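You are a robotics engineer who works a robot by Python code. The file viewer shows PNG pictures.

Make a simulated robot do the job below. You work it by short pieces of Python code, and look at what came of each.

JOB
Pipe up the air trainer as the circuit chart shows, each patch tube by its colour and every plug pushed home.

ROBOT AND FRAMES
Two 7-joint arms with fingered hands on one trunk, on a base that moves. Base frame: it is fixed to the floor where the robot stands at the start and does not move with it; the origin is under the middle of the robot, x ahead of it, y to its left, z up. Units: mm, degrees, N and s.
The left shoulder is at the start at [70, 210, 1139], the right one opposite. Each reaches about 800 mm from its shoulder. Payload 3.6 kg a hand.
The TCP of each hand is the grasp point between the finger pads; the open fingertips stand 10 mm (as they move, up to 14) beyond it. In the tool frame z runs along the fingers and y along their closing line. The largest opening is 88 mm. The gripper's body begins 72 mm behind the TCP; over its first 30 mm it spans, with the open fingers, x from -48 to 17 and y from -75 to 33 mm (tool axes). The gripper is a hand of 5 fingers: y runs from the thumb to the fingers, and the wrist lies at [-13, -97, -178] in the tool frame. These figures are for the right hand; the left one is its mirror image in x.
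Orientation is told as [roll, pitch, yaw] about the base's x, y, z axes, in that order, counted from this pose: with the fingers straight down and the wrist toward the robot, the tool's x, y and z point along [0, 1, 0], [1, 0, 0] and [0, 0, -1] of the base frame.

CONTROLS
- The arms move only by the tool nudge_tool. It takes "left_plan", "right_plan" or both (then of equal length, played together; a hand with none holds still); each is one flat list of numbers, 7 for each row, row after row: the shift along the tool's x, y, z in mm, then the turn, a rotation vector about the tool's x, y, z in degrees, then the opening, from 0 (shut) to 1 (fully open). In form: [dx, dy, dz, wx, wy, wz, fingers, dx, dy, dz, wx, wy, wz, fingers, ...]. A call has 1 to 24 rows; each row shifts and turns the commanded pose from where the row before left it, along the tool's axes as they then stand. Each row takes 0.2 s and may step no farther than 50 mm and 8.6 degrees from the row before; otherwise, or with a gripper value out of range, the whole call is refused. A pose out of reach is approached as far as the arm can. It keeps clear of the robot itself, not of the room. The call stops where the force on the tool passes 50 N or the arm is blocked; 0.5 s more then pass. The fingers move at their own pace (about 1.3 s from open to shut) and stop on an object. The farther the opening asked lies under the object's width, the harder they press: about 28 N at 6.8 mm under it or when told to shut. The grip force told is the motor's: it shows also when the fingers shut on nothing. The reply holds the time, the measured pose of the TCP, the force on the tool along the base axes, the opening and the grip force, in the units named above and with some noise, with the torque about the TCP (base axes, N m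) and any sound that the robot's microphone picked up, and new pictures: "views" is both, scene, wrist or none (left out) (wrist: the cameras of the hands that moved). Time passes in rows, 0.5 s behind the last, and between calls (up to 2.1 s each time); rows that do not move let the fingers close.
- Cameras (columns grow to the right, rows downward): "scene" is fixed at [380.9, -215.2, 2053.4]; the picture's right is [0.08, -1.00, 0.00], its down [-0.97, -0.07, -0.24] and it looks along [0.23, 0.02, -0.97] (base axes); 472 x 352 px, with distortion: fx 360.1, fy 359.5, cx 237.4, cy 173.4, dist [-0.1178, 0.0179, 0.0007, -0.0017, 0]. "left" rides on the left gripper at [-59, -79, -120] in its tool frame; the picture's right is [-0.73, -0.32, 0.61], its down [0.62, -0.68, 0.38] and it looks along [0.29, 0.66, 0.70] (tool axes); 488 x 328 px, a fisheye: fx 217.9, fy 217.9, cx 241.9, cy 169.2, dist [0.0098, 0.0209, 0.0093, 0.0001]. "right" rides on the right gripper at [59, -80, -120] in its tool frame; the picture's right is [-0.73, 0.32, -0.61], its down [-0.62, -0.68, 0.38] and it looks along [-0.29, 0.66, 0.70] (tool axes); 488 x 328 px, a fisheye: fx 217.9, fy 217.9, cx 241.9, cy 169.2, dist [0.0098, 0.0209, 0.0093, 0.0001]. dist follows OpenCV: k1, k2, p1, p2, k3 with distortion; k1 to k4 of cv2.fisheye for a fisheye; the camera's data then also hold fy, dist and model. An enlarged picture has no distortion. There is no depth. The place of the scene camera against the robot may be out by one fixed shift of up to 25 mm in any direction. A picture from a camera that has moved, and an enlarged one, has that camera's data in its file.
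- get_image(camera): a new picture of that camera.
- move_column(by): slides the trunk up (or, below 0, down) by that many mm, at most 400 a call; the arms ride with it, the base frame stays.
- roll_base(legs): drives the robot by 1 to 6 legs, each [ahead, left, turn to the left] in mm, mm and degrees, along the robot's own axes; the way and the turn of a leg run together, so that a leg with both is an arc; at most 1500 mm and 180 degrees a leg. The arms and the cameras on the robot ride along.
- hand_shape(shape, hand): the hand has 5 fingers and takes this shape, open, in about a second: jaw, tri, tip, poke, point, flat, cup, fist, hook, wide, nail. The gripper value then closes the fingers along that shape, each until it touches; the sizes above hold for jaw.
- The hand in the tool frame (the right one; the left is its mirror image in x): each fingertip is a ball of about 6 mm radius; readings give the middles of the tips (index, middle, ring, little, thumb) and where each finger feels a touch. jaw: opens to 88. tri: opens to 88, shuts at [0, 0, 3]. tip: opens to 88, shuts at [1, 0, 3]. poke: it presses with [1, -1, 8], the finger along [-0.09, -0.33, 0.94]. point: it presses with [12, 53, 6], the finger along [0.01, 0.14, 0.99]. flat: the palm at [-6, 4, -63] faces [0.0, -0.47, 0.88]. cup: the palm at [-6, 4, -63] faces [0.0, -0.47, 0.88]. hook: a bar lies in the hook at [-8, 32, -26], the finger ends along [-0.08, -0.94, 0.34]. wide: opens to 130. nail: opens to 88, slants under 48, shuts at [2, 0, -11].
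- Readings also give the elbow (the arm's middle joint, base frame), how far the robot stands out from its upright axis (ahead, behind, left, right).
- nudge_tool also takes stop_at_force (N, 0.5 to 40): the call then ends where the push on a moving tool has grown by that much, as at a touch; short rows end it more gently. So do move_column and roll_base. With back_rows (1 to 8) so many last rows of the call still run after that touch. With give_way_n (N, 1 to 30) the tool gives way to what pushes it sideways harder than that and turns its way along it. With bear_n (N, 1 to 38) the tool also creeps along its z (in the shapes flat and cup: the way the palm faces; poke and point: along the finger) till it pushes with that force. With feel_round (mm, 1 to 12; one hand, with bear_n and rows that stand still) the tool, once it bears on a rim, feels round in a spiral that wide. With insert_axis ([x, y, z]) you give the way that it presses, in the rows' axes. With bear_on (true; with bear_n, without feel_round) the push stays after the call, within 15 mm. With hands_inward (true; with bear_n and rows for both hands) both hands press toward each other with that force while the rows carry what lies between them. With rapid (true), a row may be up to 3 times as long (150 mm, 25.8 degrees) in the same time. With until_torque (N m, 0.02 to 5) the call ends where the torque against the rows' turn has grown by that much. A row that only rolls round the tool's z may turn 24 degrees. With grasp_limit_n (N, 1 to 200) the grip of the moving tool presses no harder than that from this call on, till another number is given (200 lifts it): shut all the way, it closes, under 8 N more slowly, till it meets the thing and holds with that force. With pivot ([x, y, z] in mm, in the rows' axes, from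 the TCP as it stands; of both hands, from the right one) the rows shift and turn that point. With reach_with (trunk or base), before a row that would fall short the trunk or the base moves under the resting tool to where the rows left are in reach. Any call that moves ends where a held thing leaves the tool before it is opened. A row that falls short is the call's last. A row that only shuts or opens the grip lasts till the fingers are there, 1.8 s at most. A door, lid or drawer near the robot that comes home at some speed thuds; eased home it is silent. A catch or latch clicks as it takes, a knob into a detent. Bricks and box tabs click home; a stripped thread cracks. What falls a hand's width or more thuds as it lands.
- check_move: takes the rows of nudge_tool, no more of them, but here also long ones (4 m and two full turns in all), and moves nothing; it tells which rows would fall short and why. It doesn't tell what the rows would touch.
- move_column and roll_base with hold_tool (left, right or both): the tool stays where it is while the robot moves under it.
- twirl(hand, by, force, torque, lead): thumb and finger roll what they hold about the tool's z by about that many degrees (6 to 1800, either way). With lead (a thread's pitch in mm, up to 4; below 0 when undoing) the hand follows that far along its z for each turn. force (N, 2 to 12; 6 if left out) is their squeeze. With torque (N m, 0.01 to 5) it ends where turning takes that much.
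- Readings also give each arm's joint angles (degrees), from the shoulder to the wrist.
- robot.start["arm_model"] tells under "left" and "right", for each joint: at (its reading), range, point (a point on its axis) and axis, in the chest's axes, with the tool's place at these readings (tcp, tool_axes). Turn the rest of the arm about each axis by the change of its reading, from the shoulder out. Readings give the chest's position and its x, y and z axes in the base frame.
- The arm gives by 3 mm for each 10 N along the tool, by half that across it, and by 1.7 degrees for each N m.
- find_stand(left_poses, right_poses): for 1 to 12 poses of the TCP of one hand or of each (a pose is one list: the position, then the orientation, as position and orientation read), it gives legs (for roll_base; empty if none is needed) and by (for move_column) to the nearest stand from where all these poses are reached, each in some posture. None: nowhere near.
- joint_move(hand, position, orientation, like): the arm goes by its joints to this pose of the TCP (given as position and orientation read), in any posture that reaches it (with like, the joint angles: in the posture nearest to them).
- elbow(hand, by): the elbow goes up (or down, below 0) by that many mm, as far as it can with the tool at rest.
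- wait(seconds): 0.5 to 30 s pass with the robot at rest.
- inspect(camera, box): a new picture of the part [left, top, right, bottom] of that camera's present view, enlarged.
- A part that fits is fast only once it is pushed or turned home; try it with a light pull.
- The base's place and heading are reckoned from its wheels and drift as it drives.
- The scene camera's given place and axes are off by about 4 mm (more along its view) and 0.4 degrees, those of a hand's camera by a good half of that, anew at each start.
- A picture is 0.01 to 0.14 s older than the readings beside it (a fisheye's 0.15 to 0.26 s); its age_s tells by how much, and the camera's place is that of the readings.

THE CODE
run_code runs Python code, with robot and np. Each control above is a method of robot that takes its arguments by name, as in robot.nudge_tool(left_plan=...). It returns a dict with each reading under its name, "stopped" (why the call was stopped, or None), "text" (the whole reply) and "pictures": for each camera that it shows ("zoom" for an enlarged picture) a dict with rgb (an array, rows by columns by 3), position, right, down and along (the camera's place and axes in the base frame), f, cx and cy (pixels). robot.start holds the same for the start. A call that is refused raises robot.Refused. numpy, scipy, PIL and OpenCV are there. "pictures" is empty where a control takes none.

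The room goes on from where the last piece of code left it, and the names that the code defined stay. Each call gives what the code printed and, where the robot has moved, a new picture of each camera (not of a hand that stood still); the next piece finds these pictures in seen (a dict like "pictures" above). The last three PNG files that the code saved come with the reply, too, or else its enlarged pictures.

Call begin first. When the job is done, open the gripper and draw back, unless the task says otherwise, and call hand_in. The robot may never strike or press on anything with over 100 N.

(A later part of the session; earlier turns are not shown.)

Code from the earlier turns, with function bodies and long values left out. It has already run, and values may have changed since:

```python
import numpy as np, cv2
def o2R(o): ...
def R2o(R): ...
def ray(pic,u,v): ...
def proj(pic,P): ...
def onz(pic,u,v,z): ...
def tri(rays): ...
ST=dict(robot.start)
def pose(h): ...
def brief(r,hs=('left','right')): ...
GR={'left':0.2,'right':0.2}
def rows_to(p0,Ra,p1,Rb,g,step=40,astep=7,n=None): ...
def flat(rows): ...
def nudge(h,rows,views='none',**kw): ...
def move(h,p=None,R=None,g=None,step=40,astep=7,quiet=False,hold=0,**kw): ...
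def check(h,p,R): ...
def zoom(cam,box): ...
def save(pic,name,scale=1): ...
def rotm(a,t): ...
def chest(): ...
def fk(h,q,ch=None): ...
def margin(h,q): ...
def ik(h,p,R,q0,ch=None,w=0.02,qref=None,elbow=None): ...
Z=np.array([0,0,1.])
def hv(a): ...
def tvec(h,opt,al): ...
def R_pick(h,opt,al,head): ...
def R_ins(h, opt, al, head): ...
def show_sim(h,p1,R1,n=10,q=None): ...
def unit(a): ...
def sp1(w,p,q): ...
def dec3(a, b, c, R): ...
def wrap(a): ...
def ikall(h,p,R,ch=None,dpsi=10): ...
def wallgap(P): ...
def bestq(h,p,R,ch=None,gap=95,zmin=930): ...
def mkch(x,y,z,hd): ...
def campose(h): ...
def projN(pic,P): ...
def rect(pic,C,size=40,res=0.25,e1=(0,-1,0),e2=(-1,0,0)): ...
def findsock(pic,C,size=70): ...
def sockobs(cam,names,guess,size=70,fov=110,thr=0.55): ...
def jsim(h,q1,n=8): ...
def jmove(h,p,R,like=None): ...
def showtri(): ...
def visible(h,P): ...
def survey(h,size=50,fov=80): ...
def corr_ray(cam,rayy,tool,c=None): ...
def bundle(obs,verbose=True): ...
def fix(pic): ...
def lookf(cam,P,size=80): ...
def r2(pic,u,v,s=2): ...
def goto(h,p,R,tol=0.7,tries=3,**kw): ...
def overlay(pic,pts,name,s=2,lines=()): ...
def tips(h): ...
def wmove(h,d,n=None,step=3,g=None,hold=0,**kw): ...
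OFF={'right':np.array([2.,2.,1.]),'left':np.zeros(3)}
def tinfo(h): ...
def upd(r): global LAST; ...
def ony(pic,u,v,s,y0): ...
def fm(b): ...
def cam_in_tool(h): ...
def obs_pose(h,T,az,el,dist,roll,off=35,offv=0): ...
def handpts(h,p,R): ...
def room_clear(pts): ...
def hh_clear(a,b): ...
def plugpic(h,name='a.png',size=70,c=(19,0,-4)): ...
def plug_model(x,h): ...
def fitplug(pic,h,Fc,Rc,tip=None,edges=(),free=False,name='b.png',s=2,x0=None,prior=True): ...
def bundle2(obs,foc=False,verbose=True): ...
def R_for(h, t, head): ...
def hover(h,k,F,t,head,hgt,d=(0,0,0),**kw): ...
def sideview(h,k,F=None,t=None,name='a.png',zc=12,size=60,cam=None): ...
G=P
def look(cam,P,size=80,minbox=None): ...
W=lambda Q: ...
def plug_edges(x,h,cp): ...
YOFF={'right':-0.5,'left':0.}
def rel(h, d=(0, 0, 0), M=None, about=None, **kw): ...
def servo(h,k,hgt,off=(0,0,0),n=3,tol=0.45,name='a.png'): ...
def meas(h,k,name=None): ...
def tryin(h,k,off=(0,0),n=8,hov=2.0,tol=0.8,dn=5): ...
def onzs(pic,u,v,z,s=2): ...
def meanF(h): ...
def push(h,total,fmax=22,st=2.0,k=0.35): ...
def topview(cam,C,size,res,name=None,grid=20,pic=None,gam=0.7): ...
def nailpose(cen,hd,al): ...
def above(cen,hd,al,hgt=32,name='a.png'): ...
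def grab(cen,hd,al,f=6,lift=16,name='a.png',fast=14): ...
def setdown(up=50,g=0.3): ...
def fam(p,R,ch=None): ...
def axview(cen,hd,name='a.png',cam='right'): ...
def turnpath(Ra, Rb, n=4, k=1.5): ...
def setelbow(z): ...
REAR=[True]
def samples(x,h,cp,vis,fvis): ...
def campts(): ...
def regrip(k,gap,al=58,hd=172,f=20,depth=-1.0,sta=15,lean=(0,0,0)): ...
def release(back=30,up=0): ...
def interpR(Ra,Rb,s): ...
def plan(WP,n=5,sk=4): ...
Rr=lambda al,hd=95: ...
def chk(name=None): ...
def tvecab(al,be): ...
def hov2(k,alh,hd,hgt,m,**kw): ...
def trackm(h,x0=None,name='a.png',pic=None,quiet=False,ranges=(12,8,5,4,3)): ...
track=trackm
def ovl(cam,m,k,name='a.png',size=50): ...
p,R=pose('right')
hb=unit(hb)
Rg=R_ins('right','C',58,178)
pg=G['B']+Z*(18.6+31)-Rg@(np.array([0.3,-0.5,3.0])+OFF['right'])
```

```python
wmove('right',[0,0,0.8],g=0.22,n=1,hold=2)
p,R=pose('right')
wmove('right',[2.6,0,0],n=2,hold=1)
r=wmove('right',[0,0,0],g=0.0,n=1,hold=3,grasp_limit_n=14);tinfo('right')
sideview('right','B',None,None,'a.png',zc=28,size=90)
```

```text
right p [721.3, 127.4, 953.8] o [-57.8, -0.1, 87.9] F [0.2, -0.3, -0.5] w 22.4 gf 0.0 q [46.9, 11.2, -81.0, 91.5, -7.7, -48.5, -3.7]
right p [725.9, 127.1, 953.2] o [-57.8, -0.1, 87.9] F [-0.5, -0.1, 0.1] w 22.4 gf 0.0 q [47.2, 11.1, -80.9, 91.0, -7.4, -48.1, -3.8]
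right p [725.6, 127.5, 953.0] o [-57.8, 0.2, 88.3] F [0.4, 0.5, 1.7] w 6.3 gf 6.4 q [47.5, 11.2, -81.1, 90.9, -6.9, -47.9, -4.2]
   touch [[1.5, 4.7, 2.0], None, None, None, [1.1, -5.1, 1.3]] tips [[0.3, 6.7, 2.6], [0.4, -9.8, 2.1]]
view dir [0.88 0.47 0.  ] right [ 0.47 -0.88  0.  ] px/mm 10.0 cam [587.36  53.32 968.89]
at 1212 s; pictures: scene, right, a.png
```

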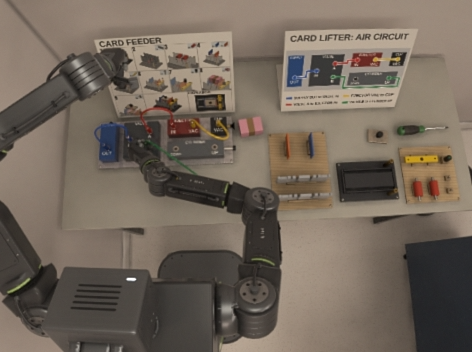

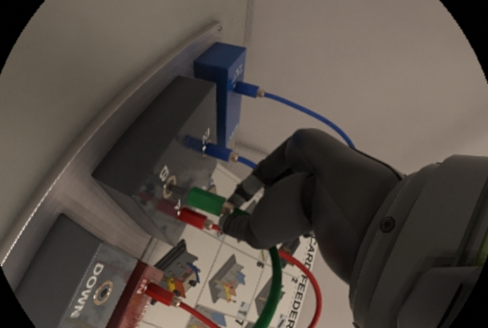

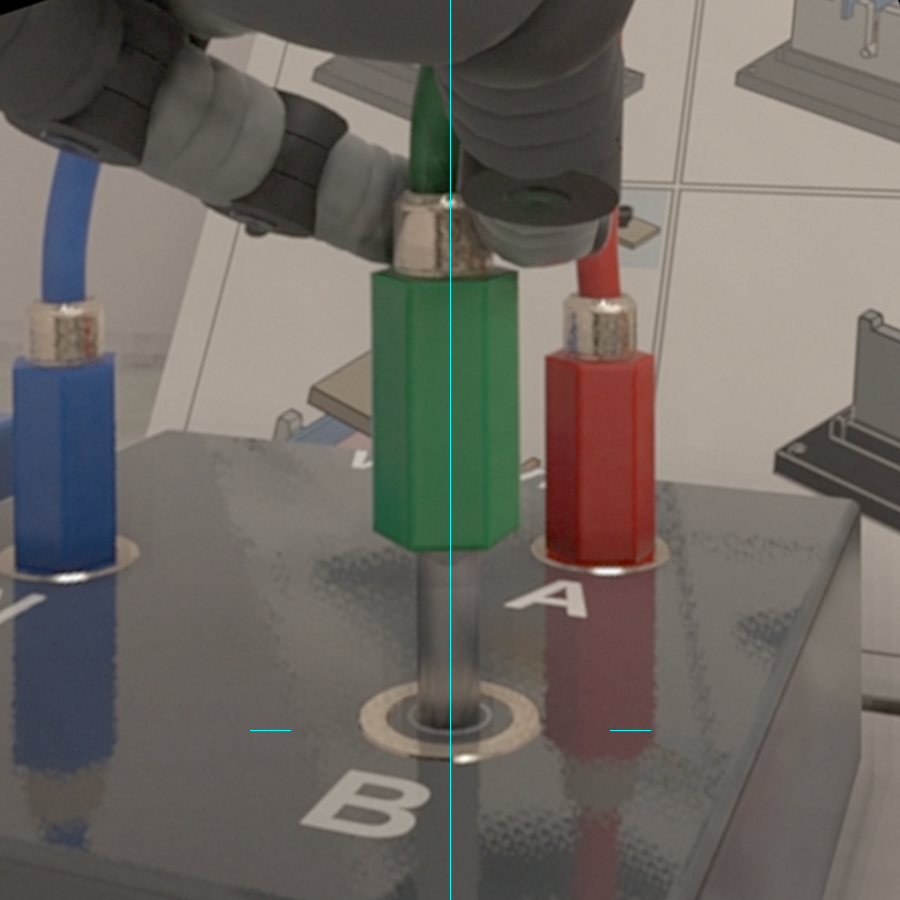

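```python
r=wmove('right',[0,-0.4,-0.8],g=0.0,n=1,hold=3,grasp_limit_n=15);tinfo('right')
Fm=push('right',8,fmax=18.5,k=0.15);tinfo('right');print(ST['right_finger_force'])
sideview('right','B',None,None,'a.png',zc=25,size=90)
```

```text
right p [725.2, 129.1, 952.3] o [-57.9, 0.2, 88.3] F [1.4, 0.8, 5.4] w 3.7 gf 7.3 q [47.4, 11.2, -81.1, 90.8, -6.9, -47.7, -4.2]
   touch [[5.9, 4.2, 2.5], None, None, None, [1.6, -4.8, -0.5]] tips [[3.8, 7.7, 3.8], [0.7, -8.0, 2.9]]
  z 952.7 [725.6 127.8] F [0.77 0.1  3.02] w 2.8 
  z 951.3 [725.3 127.4] F [1.95 0.7  5.88] w 2.8 
  z 948.1 [726.8 127.8] F [2.   0.48 7.16] w 2.8 
  z 948.6 [726.2 128.3] F [2.89 0.82 8.5 ] w 2.9 
  z 946.2 [727.9 128.5] F [4.25 1.26 7.34] w 2.8 
  z 945.9 [727.6 128. ] F [3.44 0.09 9.93] w 3.0 
  z 942.7 [728.4 126.7] F [ 4.79  0.11 14.33] w 3.2 
   touch [[3.4, 3.8, 1.2], None, None, None, [-0.7, -3.0, -1.3]] tips [[0.8, 5.0, 3.1], [-3.9, -5.3, 1.4]]
15.1
view dir [0.87 0.49 0.  ] right [ 0.49 -0.87  0.  ] px/mm 10.0 cam [589.36  51.82 957.57]
at 1221 s; pictures: scene, right, a.png
```

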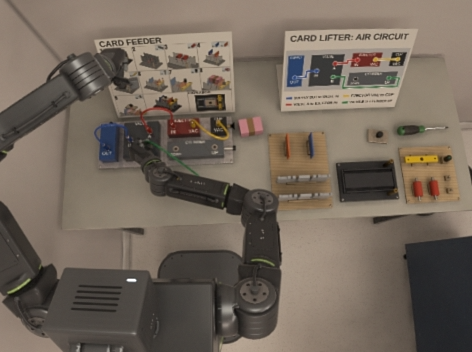

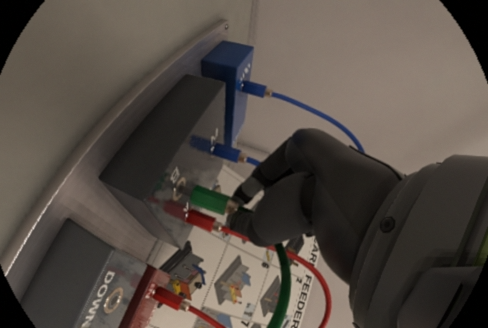

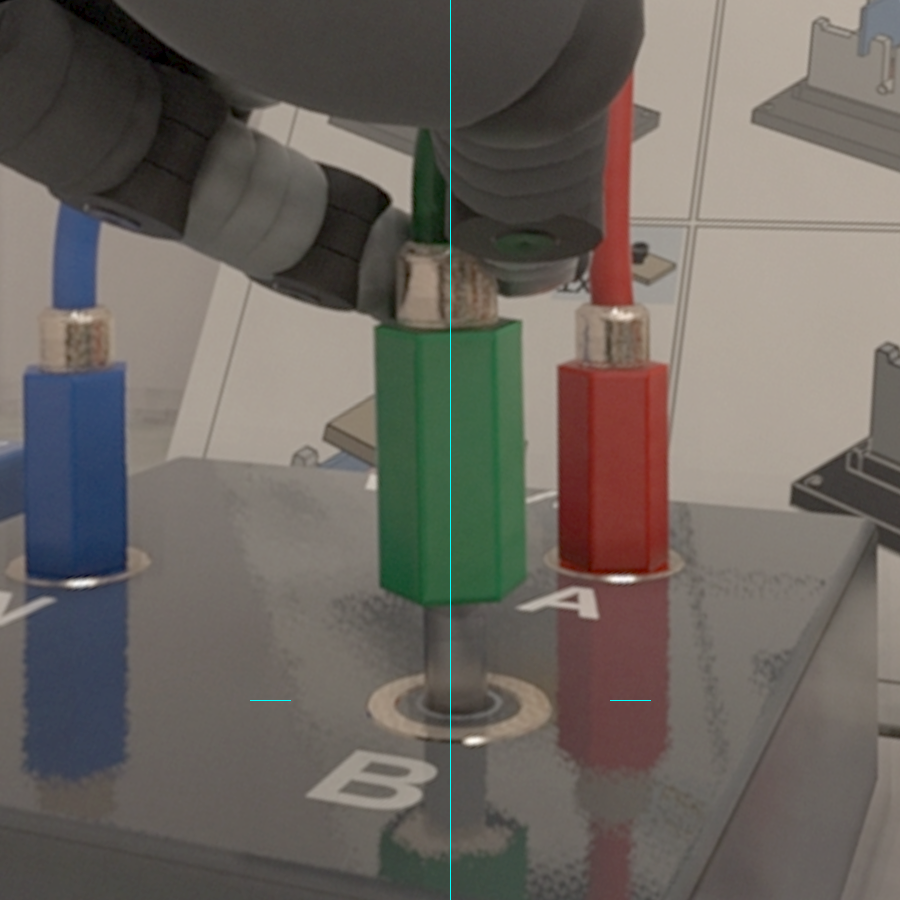

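```python
wmove('right',[0.8,0,3.5],n=2,hold=1)
wmove('right',[0,0,1.0],g=0.22,n=1,hold=3);tinfo('right')
Rg=R_ins('right','C',58,178)
pg=G['B']+Z*(11.5+31.3)+np.array([1.1,0,0])-Rg@(np.array([0.3,-0.5,3.0])+OFF['right']);print(pg)
goto('right',pg,Rg,tries=3,step=2,tol=0.8)
upd(robot.wait(seconds=0.5));print(pose('right')[0])
sideview('right','B',None,None,'a.png',zc=25,size=90)
z=lookf('left',G['B']+Z*42,40);im=cv2.resize((255*(z['rgb']/255.)**0.7).astype(np.uint8),None,fx=2,fy=2,interpolation=cv2.INTER_CUBIC);save(im,'b.png')
```

```text
right p [728.9, 126.6, 943.2] o [-57.9, 0.0, 88.4] F [1.6, 0.8, 6.5] w 3.2 gf 14.8 q [46.7, 10.9, -80.9, 88.9, -8.0, -46.0, -3.8]
right p [728.0, 129.0, 942.3] o [-57.8, 0.0, 88.3] F [-0.5, 0.1, 0.3] w 18.7 gf 0.0 q [46.5, 10.9, -80.9, 89.0, -8.2, -46.0, -3.8]
   touch None tips [[-0.5, 16.5, 4.1], [-0.3, -15.3, 3.0]]
[723.56 128.1  946.31]
right p [722.4, 128.7, 944.3] o [-57.9, -0.4, 87.9] F [0.0, -0.6, -0.2] w 18.7 gf 0.0 q [45.7, 10.9, -80.7, 90.2, -9.3, -47.2, -3.4]
   err [-1.16  0.6  -2.01] elbow [508.5, -248.4, 1073.7] gap 713
[722.3 128.8 944.3]
view dir [0.89 0.46 0.  ] right [ 0.46 -0.89  0.  ] px/mm 10.0 cam [584.06  55.04 958.48]
at 1228 s; pictures: scene, right, a.png, b.png
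```

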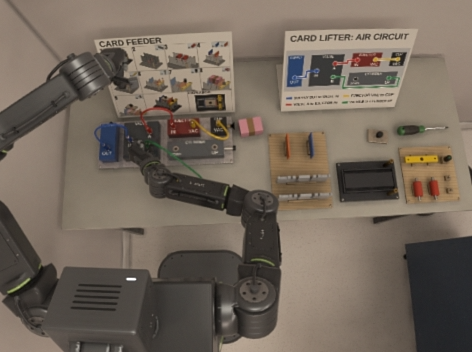

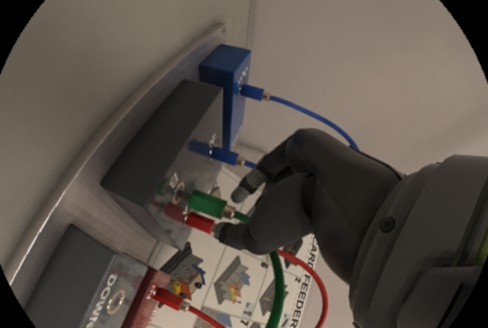

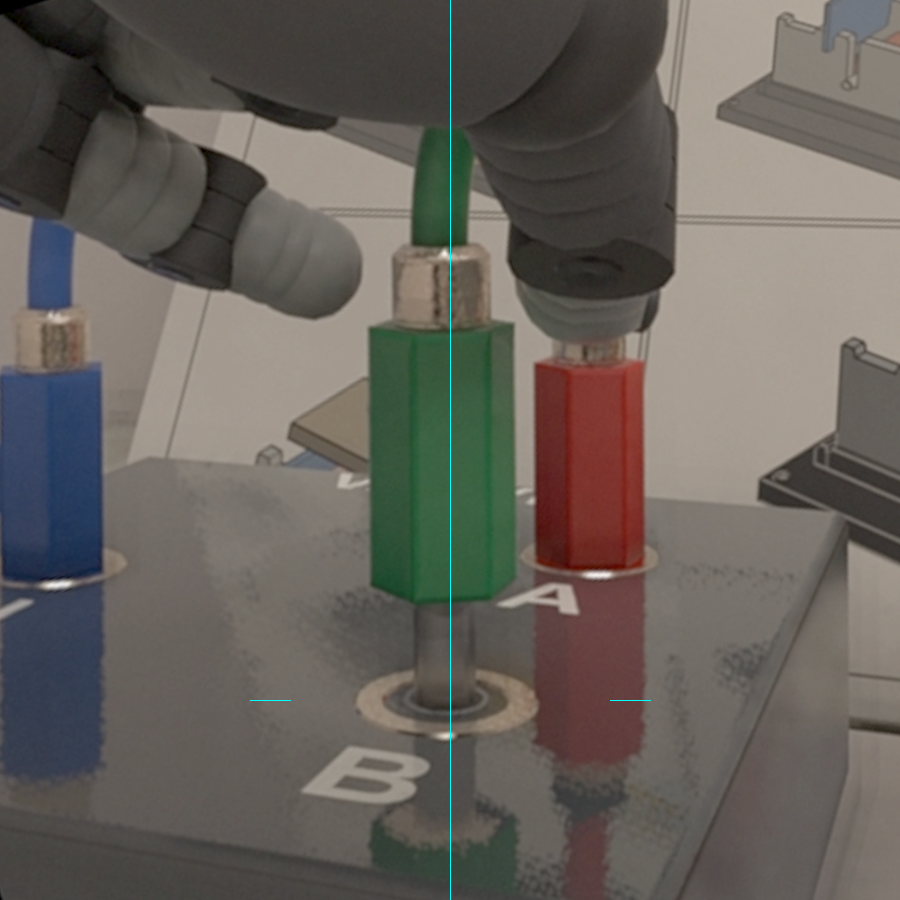

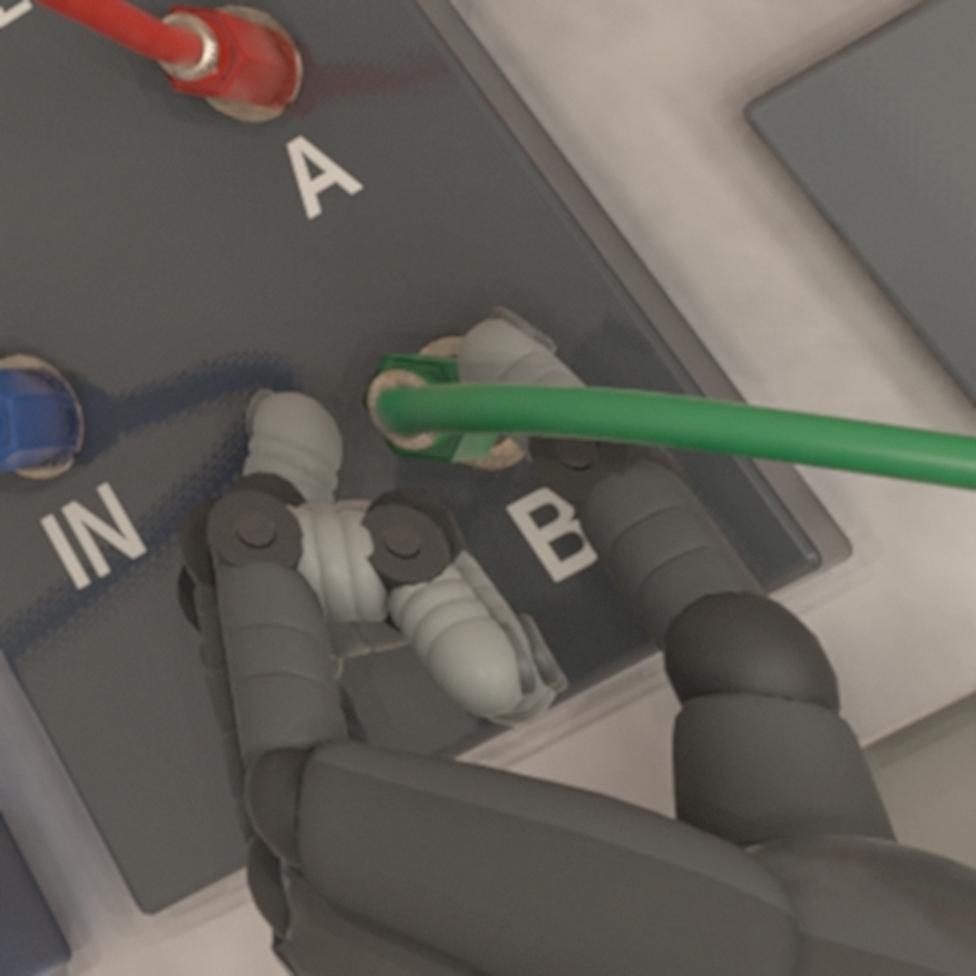

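```python
r=wmove('right',[0,0,0.4],g=0.0,n=1,hold=4,grasp_limit_n=14);tinfo('right')
if ST['right_grip_width']>5.5 and ST['right_finger_force']>10:
    Fm=push('right',20,fmax=18.5,k=0.15);tinfo('right')
sideview('right','B',None,None,'a.png',zc=22,size=90)
```

```text
right p [722.5, 128.5, 944.5] o [-57.9, -0.4, 88.0] F [-0.6, -0.2, -0.2] w 1.7 gf 14.4 q [45.7, 10.9, -80.6, 90.2, -9.3, -47.2, -3.4]
   touch [[1.3, 3.4, 3.9], None, None, None, [0.7, -6.0, 2.7]] tips [[1.4, 7.2, 3.6], [0.0, -9.5, 2.8]]
view dir [0.89 0.46 0.  ] right [ 0.46 -0.89  0.  ] px/mm 10.0 cam [584.26  54.64 958.68]
at 1230 s; pictures: scene, right, a.png
```

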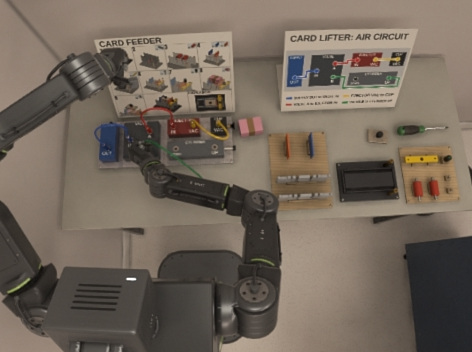

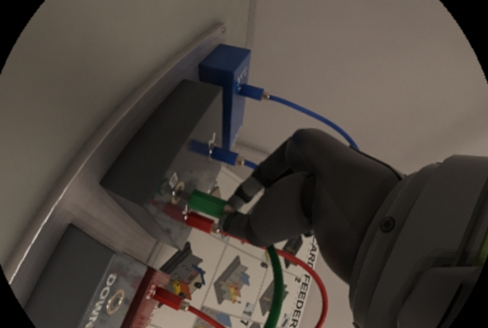

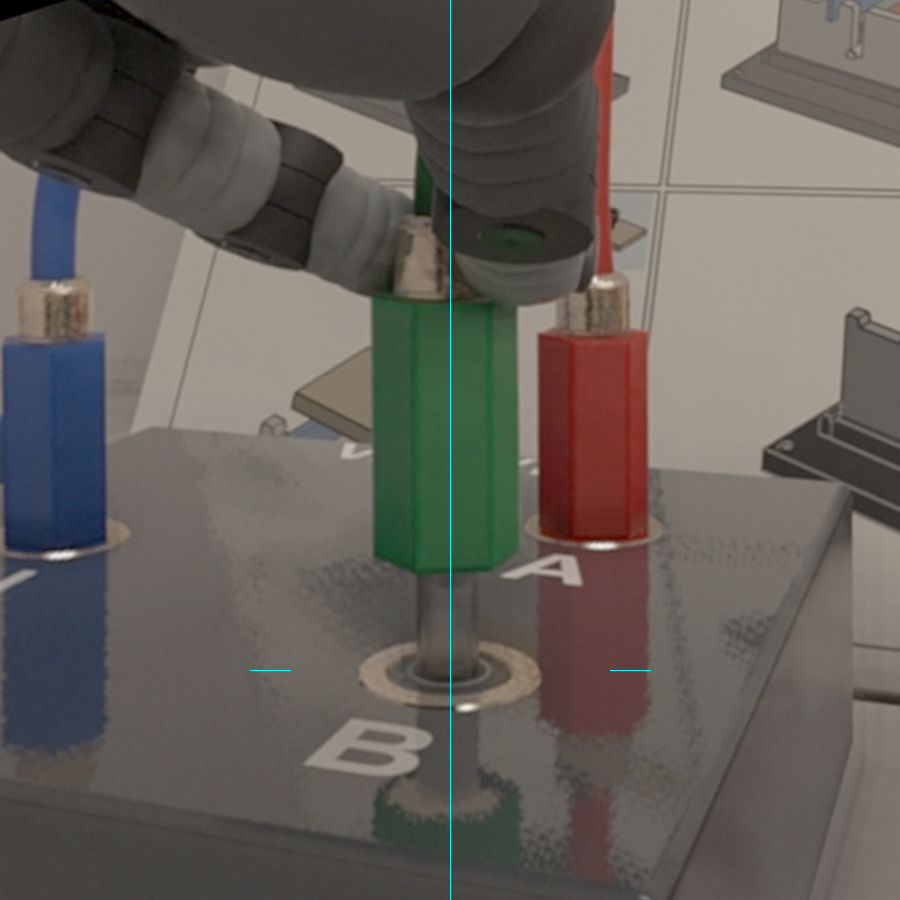

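```python
wmove('right',[0.5,0,-0.5],n=1)
Fm=push('right',20,fmax=18.5,k=0.15);tinfo('right')
sideview('right','B',None,None,'a.png',zc=22,size=90)
```

```text
right p [722.5, 128.5, 944.5] o [-57.9, -0.4, 87.9] F [0.6, -0.2, 0.0] w 1.7 gf 14.0 q [45.7, 10.9, -80.6, 90.2, -9.3, -47.2, -3.4]
  z 943.9 [722.4 129.1] F [ 0.13 -0.41  3.44] w 1.7 
  z 943.1 [722.5 129.4] F [ 0.05 -0.04  7.23] w 2.0 
  z 943.1 [722.7 128.7] F [ 0.08 -1.69  9.51] w 2.0 
  z 944.1 [720.7 130. ] F [ 0.57 -1.25 11.79] w 2.0 
  z 941.2 [722.  129.6] F [ 0.25 -0.23 12.88] w 2.0 
  z 938.0 [722.1 130.1] F [ 1.13 -0.27 13.38] w 2.1 
  z 935.6 [721.5 128.6] F [ 0.75 -0.85 11.87] w 2.1 
  z 934.5 [722.7 127.9] F [ 0.53  0.12 11.05] w 2.1 
  z 933.6 [723.  129.2] F [ 0.74 -0.85 12.01] w 2.1 
   >> heard: snap
  z 930.6 [720.9 128.7] F [ 1.04 -0.42 12.4 ] w 2.1 
  z 931.1 [721.7 128. ] F [ 0.85 -0.1  16.7 ] w 2.1 
  z 930.9 [721.5 127.9] F [ 2.66 -0.35 19.83] w 2.1 
   touch [[2.4, 4.8, 3.7], None, None, None, [-2.3, -6.0, 2.3]] tips [[1.4, 7.2, 3.6], [-2.5, -9.5, 2.7]]
view dir [0.89 0.46 0.  ] right [ 0.46 -0.89  0.  ] px/mm 10.0 cam [583.15  53.92 942.14]
at 1242 s; pictures: scene, right, a.png
```

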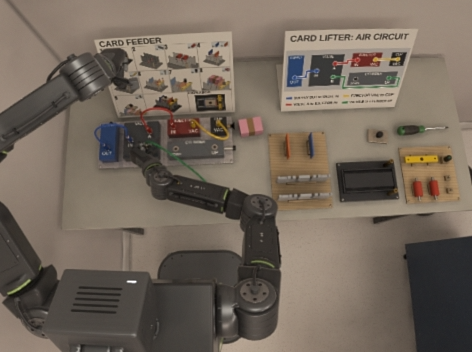

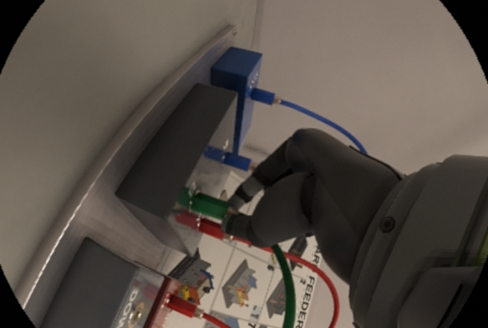

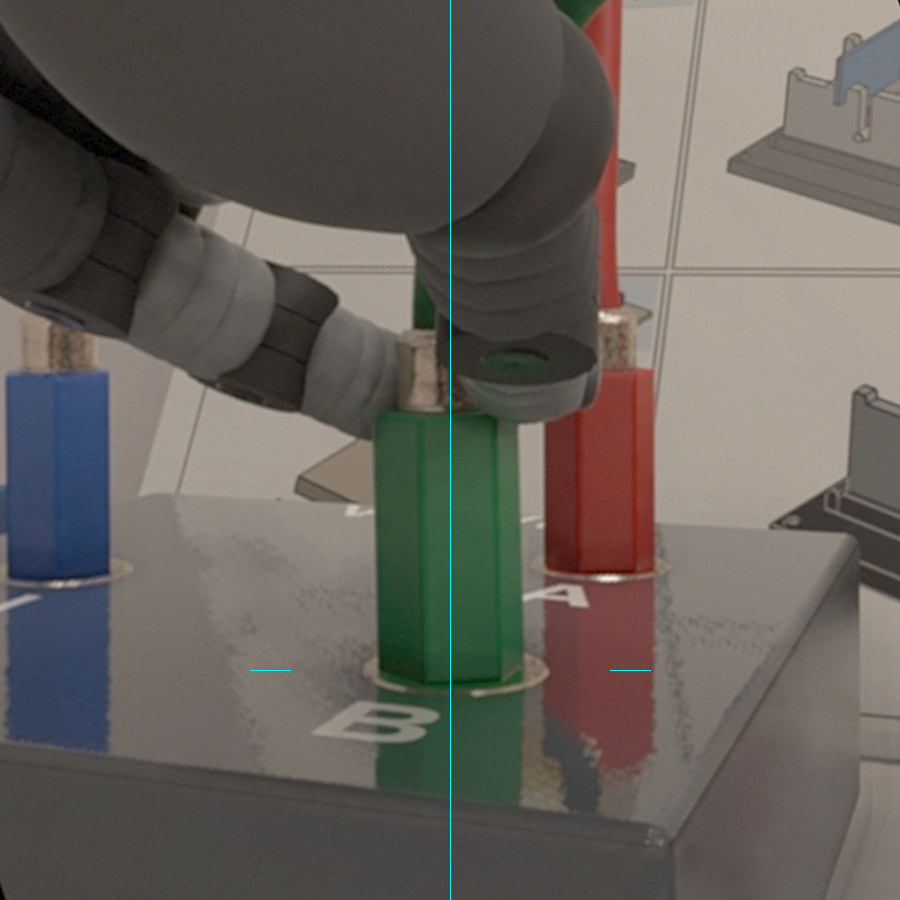

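```python
release(60,8)
wmove('right',[-30,10,25],step=12)
wmove('right',[0,0,50],step=15)
topview('left',[660,20,857],(440,320),0.44,'c.png',grid=50)
sideview('right','B',None,None,'a.png',zc=22,size=90)
```

```text
right p [712.3, 128.7, 930.3] o [-57.9, -0.3, 87.9] F [0.1, -0.6, 0.6] w 28.4 gf 0.0 q [43.1, 10.5, -80.6, 89.5, -12.5, -46.5, -2.6]
right p [661.8, 130.4, 939.3] o [-57.9, -0.3, 87.9] F [0.2, -0.3, -0.3] w 28.5 gf 0.0 q [40.0, 11.4, -82.7, 98.7, -15.9, -54.8, -2.0]
right p [630.4, 140.0, 963.4] o [-57.9, -0.3, 88.0] F [0.3, 0.5, -0.6] w 28.5 gf 0.1 q [39.2, 9.5, -83.1, 104.5, -15.9, -62.2, -4.0]
right p [633.0, 141.4, 1012.5] o [-57.9, -0.2, 87.8] F [-0.5, 0.0, 0.7] w 28.5 gf 0.1 q [42.7, 8.7, -80.2, 110.5, -9.9, -68.7, -8.3]
view dir [0.97 0.26 0.  ] right [ 0.26 -0.97  0.  ] px/mm 10.0 cam [ 493.66   65.85 1026.58]
at 1252 s; pictures: scene, right, c.png, a.png
```

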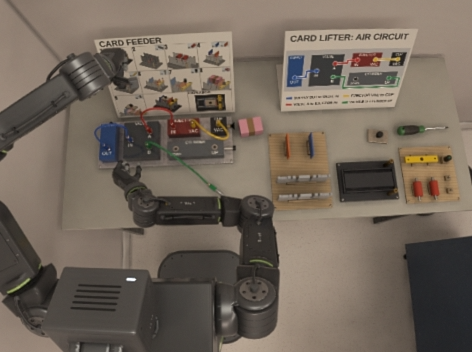

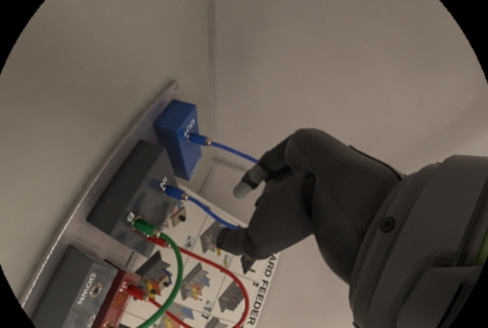

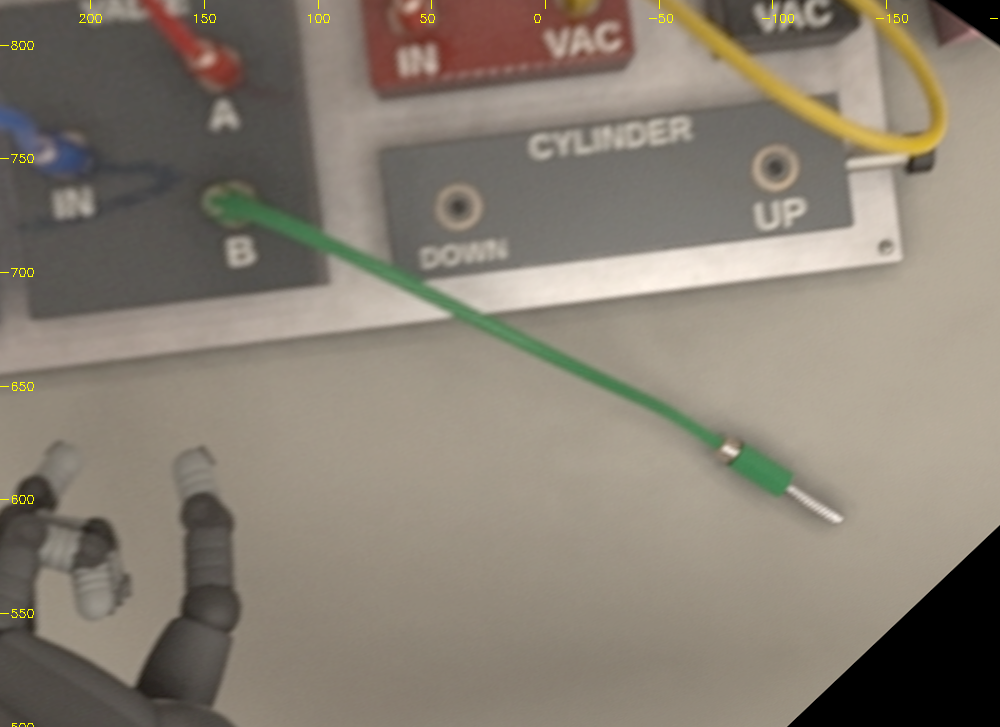

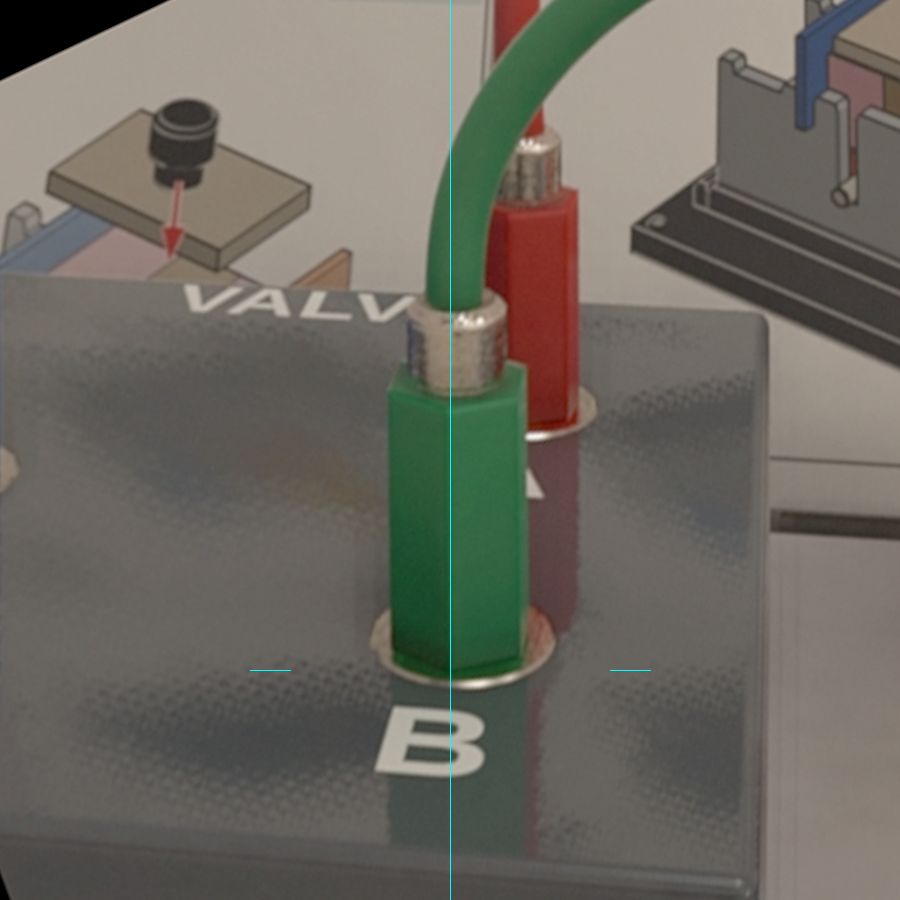

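```python
cen=np.array([613,-95.5,857.]);hd=232
p,R=nailpose(cen,hd,84)
p0,R0_=pose('right')
Rm=R_pick('right','C',60,190)
Rt=R_ins('right','C',80,198)
pt=G['UP']+Z*10-Rt@np.array([47,-2,-2.])
plan([(np.array([600,40,1010.]),interpR(R0_,R,.35)),(np.array([595,-60,980.]),interpR(R0_,R,.7)),(p+[0,0,60],R),(p,R),(p+[0,0,60],R),(pt+[-60,0,20],Rt),(pt,Rt)],n=3,sk=4)
topview('left',[770,-80,1000],(200,160),0.25,'a.png')
topview('scene',[770,-80,1000],(200,160),0.25,'b.png')
```

```text
every row is in reach

[ 600.   40. 1010.] [-35.94   7.02 106.3 ] cam [ 500.05  -67.61 1086.41] wrist [ 531.64  -60.98 1172.46]
    2 [ 29.  20. -51. 125.  33. -79. -46.] [ 449. -306. 1035.]
    12 [ 45.  28. -68. 125.  37. -68. -31.] [ 503. -342. 1094.]
    18 [ 65.  32. -88. 125.  38. -57. -15.] [ 546. -353. 1170.]
    18 [  94.   26. -118.  125.   31.  -41.   15.] [ 581. -324. 1292.]
    13 [ 109.   16. -133.  125.   18.  -33.   42.] [ 580. -276. 1365.]
[595. -60. 980.] [-12.72   6.52 126.25] cam [ 564.61 -170.14 1099.81] wrist [ 618.75 -137.23 1166.37]
    6 [ 48.  41. -62. 115.  81. -74. -62.] [ 495. -400. 1129.]
    24 [ 70.  45. -89. 115.  90. -57. -61.] [ 526. -413. 1204.]
    28 [  92.   41. -115.  115.  102.  -40.  -63.] [ 549. -398. 1281.]
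    10 [ 108.   32. -137.  115.  123.  -24.  -76.] [ 562. -357. 1351.]
[614.07 -93.32 908.  ] [  6.   0. 142.] cam [ 649.92 -183.87 1041.89] wrist [ 709.92 -128.19 1083.67]
    4 [ 67.  32. -92.  84. 110. -77. -90.] [ 548. -354. 1176.]
    16 [  81.   29. -115.   84.  127.  -65.  -97.] [ 571. -339. 1232.]
    11 [  93.   22. -136.   84.  148.  -55. -109.] [ 585. -305. 1281.]
[614.07 -93.32 848.  ] [  6.   0. 142.] cam [ 649.92 -183.87  981.89] wrist [ 709.92 -128.19 1023.67]
    4 [ 58.  28. -88.  74. 104. -77. -96.] [ 535. -335. 1135.]
    15 [  71.   26. -110.   74.  121.  -65. -101.] [ 561. -325. 1181.]
    16 [  82.   21. -131.   74.  141.  -56. -110.] [ 580. -298. 1224.]
[614.07 -93.32 908.  ] [  6.   0. 142.] cam [ 649.92 -183.87 1041.89] wrist [ 709.92 -128.19 1083.67]
    4 [ 67.  32. -92.  84. 110. -77. -90.] [ 548. -354. 1176.]
    16 [  81.   29. -115.   84.  127.  -65.  -97.] [ 571. -339. 1232.]
    11 [  93.   22. -136.   84.  148.  -55. -109.] [ 585. -305. 1281.]
[690.4  -87.03 975.68] [-80.   0. 108.] cam [ 586.07 -209.25  935.87] wrist [ 555.81 -232.75 1019.4 ]
    19 [  -9.   -2.    5.  112.   71.  -59. -153.] [ 266. -236.  979.]
    13 [  -8.  -10.   11.  112.   67.  -66. -156.] [ 268. -196.  982.]
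    5 [  -6.  -18.   17.  112.   63.  -74. -160.] [ 275. -157.  990.]
    30 [  -4.   30.  -20.  112.   84.  -25. -142.] [ 306. -385. 1015.]
    31 [   6.   44.  -38.  112.   94.   -8. -140.] [ 350. -437. 1058.]
    31 [  25.   55.  -65.  112.   87.    9. -123.] [ 404. -465. 1112.]
    31 [  54.   57. -101.  112.   96.   26. -122.] [ 460. -465. 1169.]
    14 [  78.   49. -132.  112.  103.   42. -117.] [ 513. -437. 1224.]
[750.4  -87.03 955.68] [-80.   0. 108.] cam [ 646.07 -209.25  915.87] wrist [ 615.81 -232.75  999.4 ]
    13 [   2.   -3.    7.   97.   72.  -60. -158.] [ 324. -224.  981.]
    10 [   4.  -10.   14.   97.   67.  -67. -161.] [ 327. -189.  985.]
    5 [   6.  -17.   22.   97.   62.  -74. -165.] [ 334. -155.  994.]
    18 [   6.   26.  -21.   97.   94.  -29. -153.] [ 352. -358. 1010.]
    7 [  15.   38.  -39.   97.  117.  -15. -164.] [ 386. -407. 1048.]
    10 [  30.   48.  -64.   97. -153.   -9.  118.] [ 429. -436. 1097.]
    46 [  52.   50.  -94.   97. -104.  -21.   81.] [ 476. -440. 1151.]
    23 [  73.   46. -123.   97.  -88.  -37.   77.] [ 520. -420. 1203.]
    1 [  87.   35. -146.   97.  -77.  -52.   80.] [ 557. -377. 1246.]
at 1252 s; pictures: scene, a.png, b.png
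```

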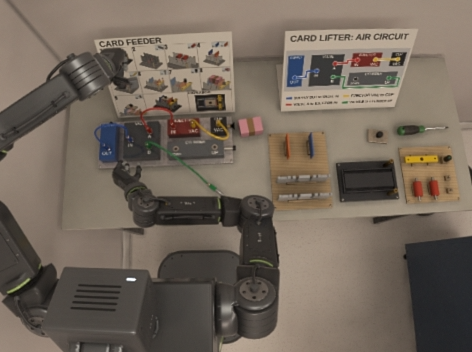

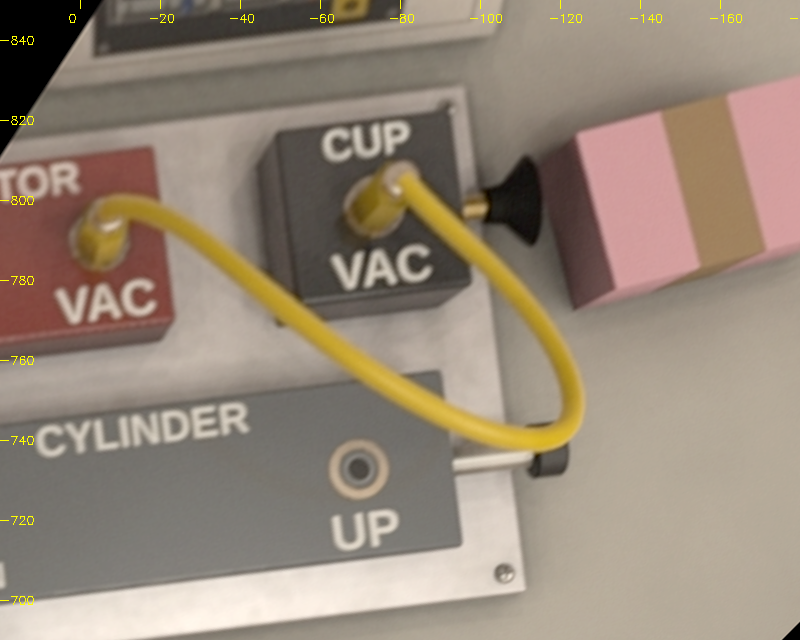

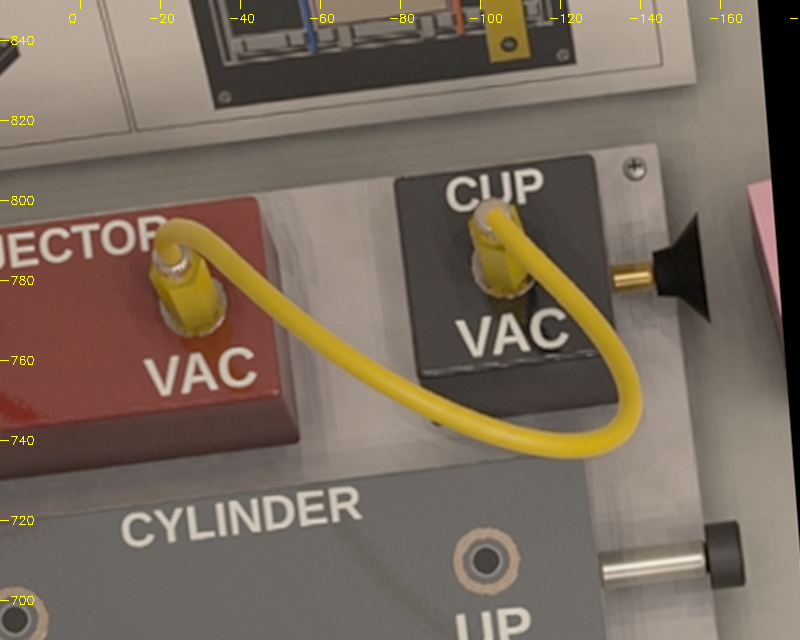

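```python
upd(robot.hand_shape(shape='nail',hand='right'));GR['right']=0.3
REAR[0]=True;YOFF['right']=0.3;plugpic.__defaults__=('a.png',70,(19,0,-4))
p0,R0_=pose('right')
for pb,Rb in [(np.array([600,40,1010.]),interpR(R0_,R,.35)),(np.array([595,-60,980.]),interpR(R0_,R,.7)),(p+[-10,0,70],R)]:
    r=move('right',pb,Rb,step=16,astep=6)
    if r['stopped']: break
print(ST['right_elbow'])
z=above(cen,hd,84)
```

```text
right p [599.5, 38.4, 1010.5] o [-36.0, 7.0, 106.5] F [0.3, -0.4, -0.8] w 26.3 gf 0.0 q [52.9, 30.8, -75.8, 126.3, 38.1, -64.3, -24.2]
   err [-0.5 -1.6  0.5] ang 0.21
right p [594.6, -59.9, 979.4] o [-12.7, 6.2, 126.3] F [-0.2, -0.3, 0.7] w 26.9 gf 0.0 q [58.4, 43.6, -75.1, 115.9, 85.2, -65.5, -60.4]
   err [-0.4  0.1 -0.6] ang 0.32
right p [604.8, -93.8, 918.1] o [5.9, 0.2, 141.9] F [0.4, 0.8, -0.1] w 26.9 gf 0.1 q [67.5, 34.5, -92.4, 89.1, 109.4, -75.8, -86.6]
   err [ 0.73 -0.48  0.1 ] ang 0.24
[544.6, -366.9, 1181.8]
right p [614.8, -93.1, 879.4] o [6.2, -0.1, 142.0] F [0.3, 0.6, 0.3] w 26.9 gf 0.0 q [68.0, 30.4, -99.3, 80.3, 113.2, -71.7, -93.8]
   err [ 0.73  0.22 -0.6 ] elbow [549.9, -346.6, 1176.0] gap 816
at 1261 s; pictures: scene, right, a.png
```

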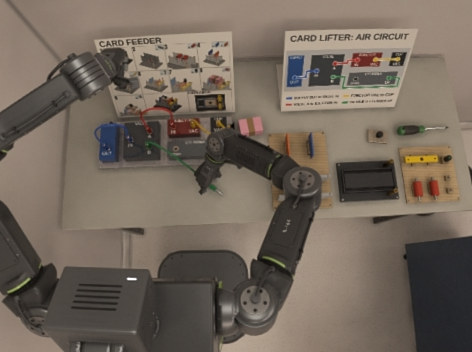

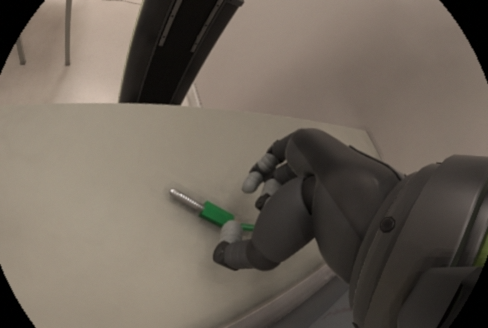

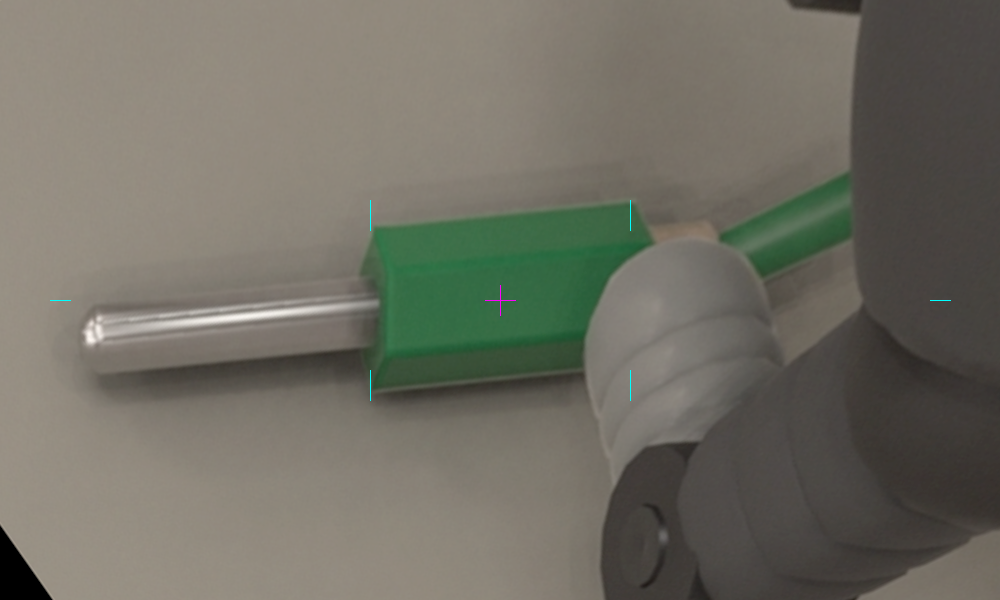

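```python
cen2=cen-0.3*hv(232)+0.2*hv(142)
ok=grab(cen2,236,84,f=6.5)
print(ok,ST['right_finger_force'],ST['right_grip_width'])
```

```text
right p [613.9, -94.1, 863.3] o [5.8, 0.2, 146.3] F [0.5, 0.1, 1.0] w 26.9 gf 0.0 q [68.8, 27.8, -103.4, 77.0, 114.9, -71.1, -99.3]
   err [-0.04 -1.21  1.3 ] elbow [556.4, -332.7, 1175.1] gap 803
right p [614.0, -91.7, 845.0] o [5.8, 0.3, 146.2] F [-0.8, -0.7, 1.7] w 26.4 gf 0.1 q [66.7, 26.3, -103.1, 73.9, 114.2, -70.6, -101.0]
STOPPED stopped in row 16 (right hand): the force on the tool changed by as much as was asked; the commanded pose now lies on the row's line, as far along as the tool got
   touch [[5.1, 15.5, -4.0], None, None, None, None] tips [[1.9, 19.3, -10.5], [1.0, -20.0, -11.5]]
   vs plan [ 0.06  1.19 -3.  ]
right p [613.8, -92.3, 843.8] o [5.8, 0.3, 146.2] F [0.7, -0.5, 3.1] w 9.2 gf 6.5 q [66.6, 26.3, -103.1, 73.8, 114.1, -70.6, -101.0]
   touch [[2.9, 4.8, -11.9], None, None, None, [0.5, -8.6, -10.0]] tips [[3.1, 8.3, -11.7], [2.4, -13.1, -11.9]]
right p [615.5, -91.6, 859.5] o [5.8, 0.3, 146.3] F [-0.3, -0.5, -0.2] w 8.6 gf 7.1 q [67.9, 27.6, -102.5, 76.6, 114.0, -71.4, -99.2]
   touch [[3.6, 4.4, -11.5], None, None, None, [2.2, -9.2, -10.3]] tips [[3.1, 8.3, -11.7], [1.8, -13.2, -11.2]]
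True 7.1 8.6
at 1269 s; pictures: scene, right, a.png
```

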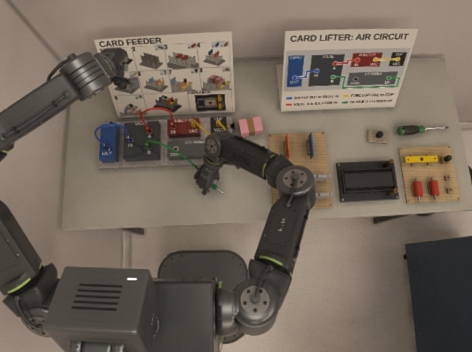

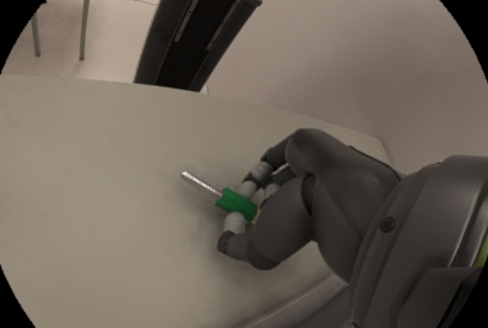

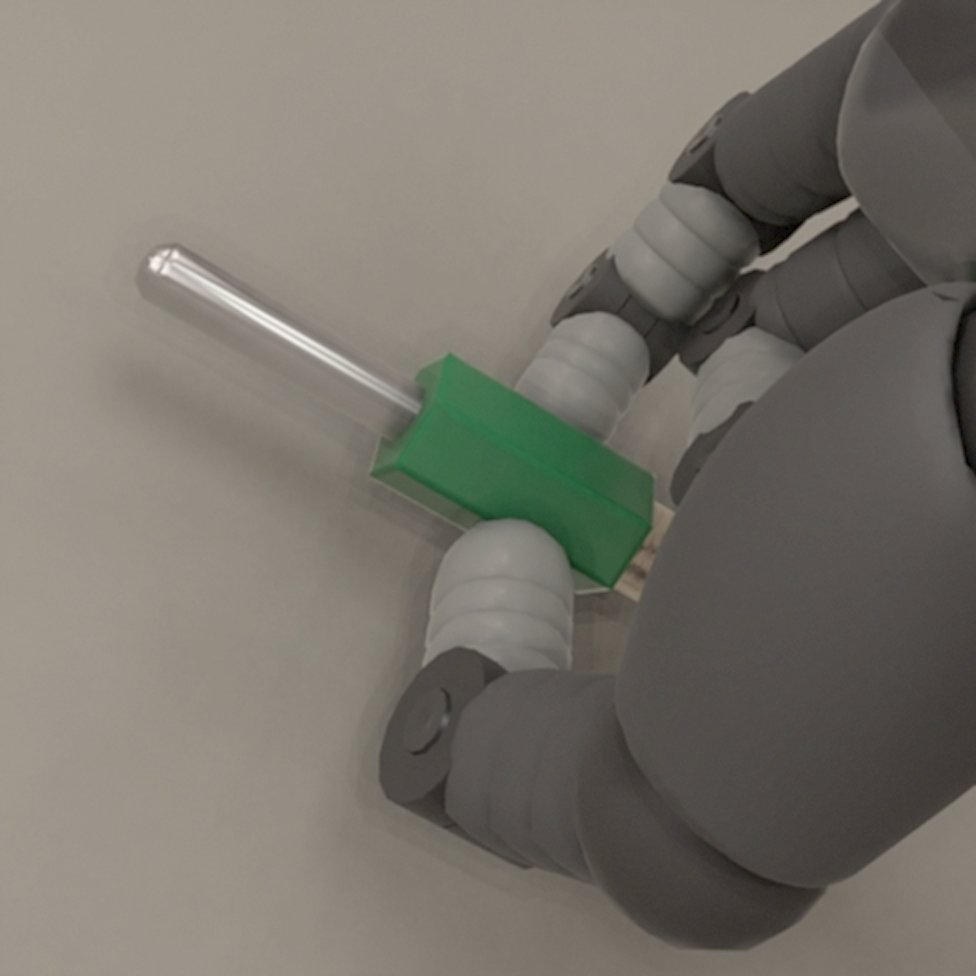

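```python
m=track('right',[17.5,-2,-7.5,84,0,12],name=None)
p,R=pose('right')
Rt=R_for('right',tvecab(82,-1),198)
WP=[(np.array([622,-82,905.]),interpR(R,Rt,.08)),(np.array([645,-72,945.]),interpR(R,Rt,.35)),(np.array([678,-76,962.]),interpR(R,Rt,.68)),(np.array([708,-84,966.]),Rt)]
plan(WP,n=5,sk=60)
```

```text
plug x [17.49 -2.31 -7.75 81.4  -3.31 13.79] score 0.76 tip [47.1  -4.05 -3.27] ym -2.0999999999999996
every row is in reach

[622. -82. 905.] [ -1.02   2.42 143.65] cam [ 646.61 -181.14 1035.29] wrist [ 699.83 -127.07 1087.13]
    3 [ 59.  33. -82.  87. 100. -77. -91.] [ 534. -361. 1150.]
[645. -72. 945.] [-24.75   6.93 133.18] cam [ 613.85 -200.71 1044.35] wrist [ 651.36 -170.42 1122.58]
    3 [ 33.  35. -44. 106.  76. -77. -90.] [ 458. -386. 1075.]
[678. -76. 962.] [-54.34   6.13 119.27] cam [ 594.84 -215.47  994.27] wrist [ 599.63 -216.48 1086.03]
    3 [   3.   10.   -5.  114.   56.  -77. -120.] [ 334. -285.  984.]
[708. -84. 966.] [-82.    -1.   107.86] cam [ 604.53 -204.76  919.97] wrist [ 571.89 -230.44 1001.95]
    14 [  -6.   -3.    5.  107.   74.  -58. -158.] [ 280. -230.  977.]
at 1269 s; pictures: scene, 1615_zoom.png
```

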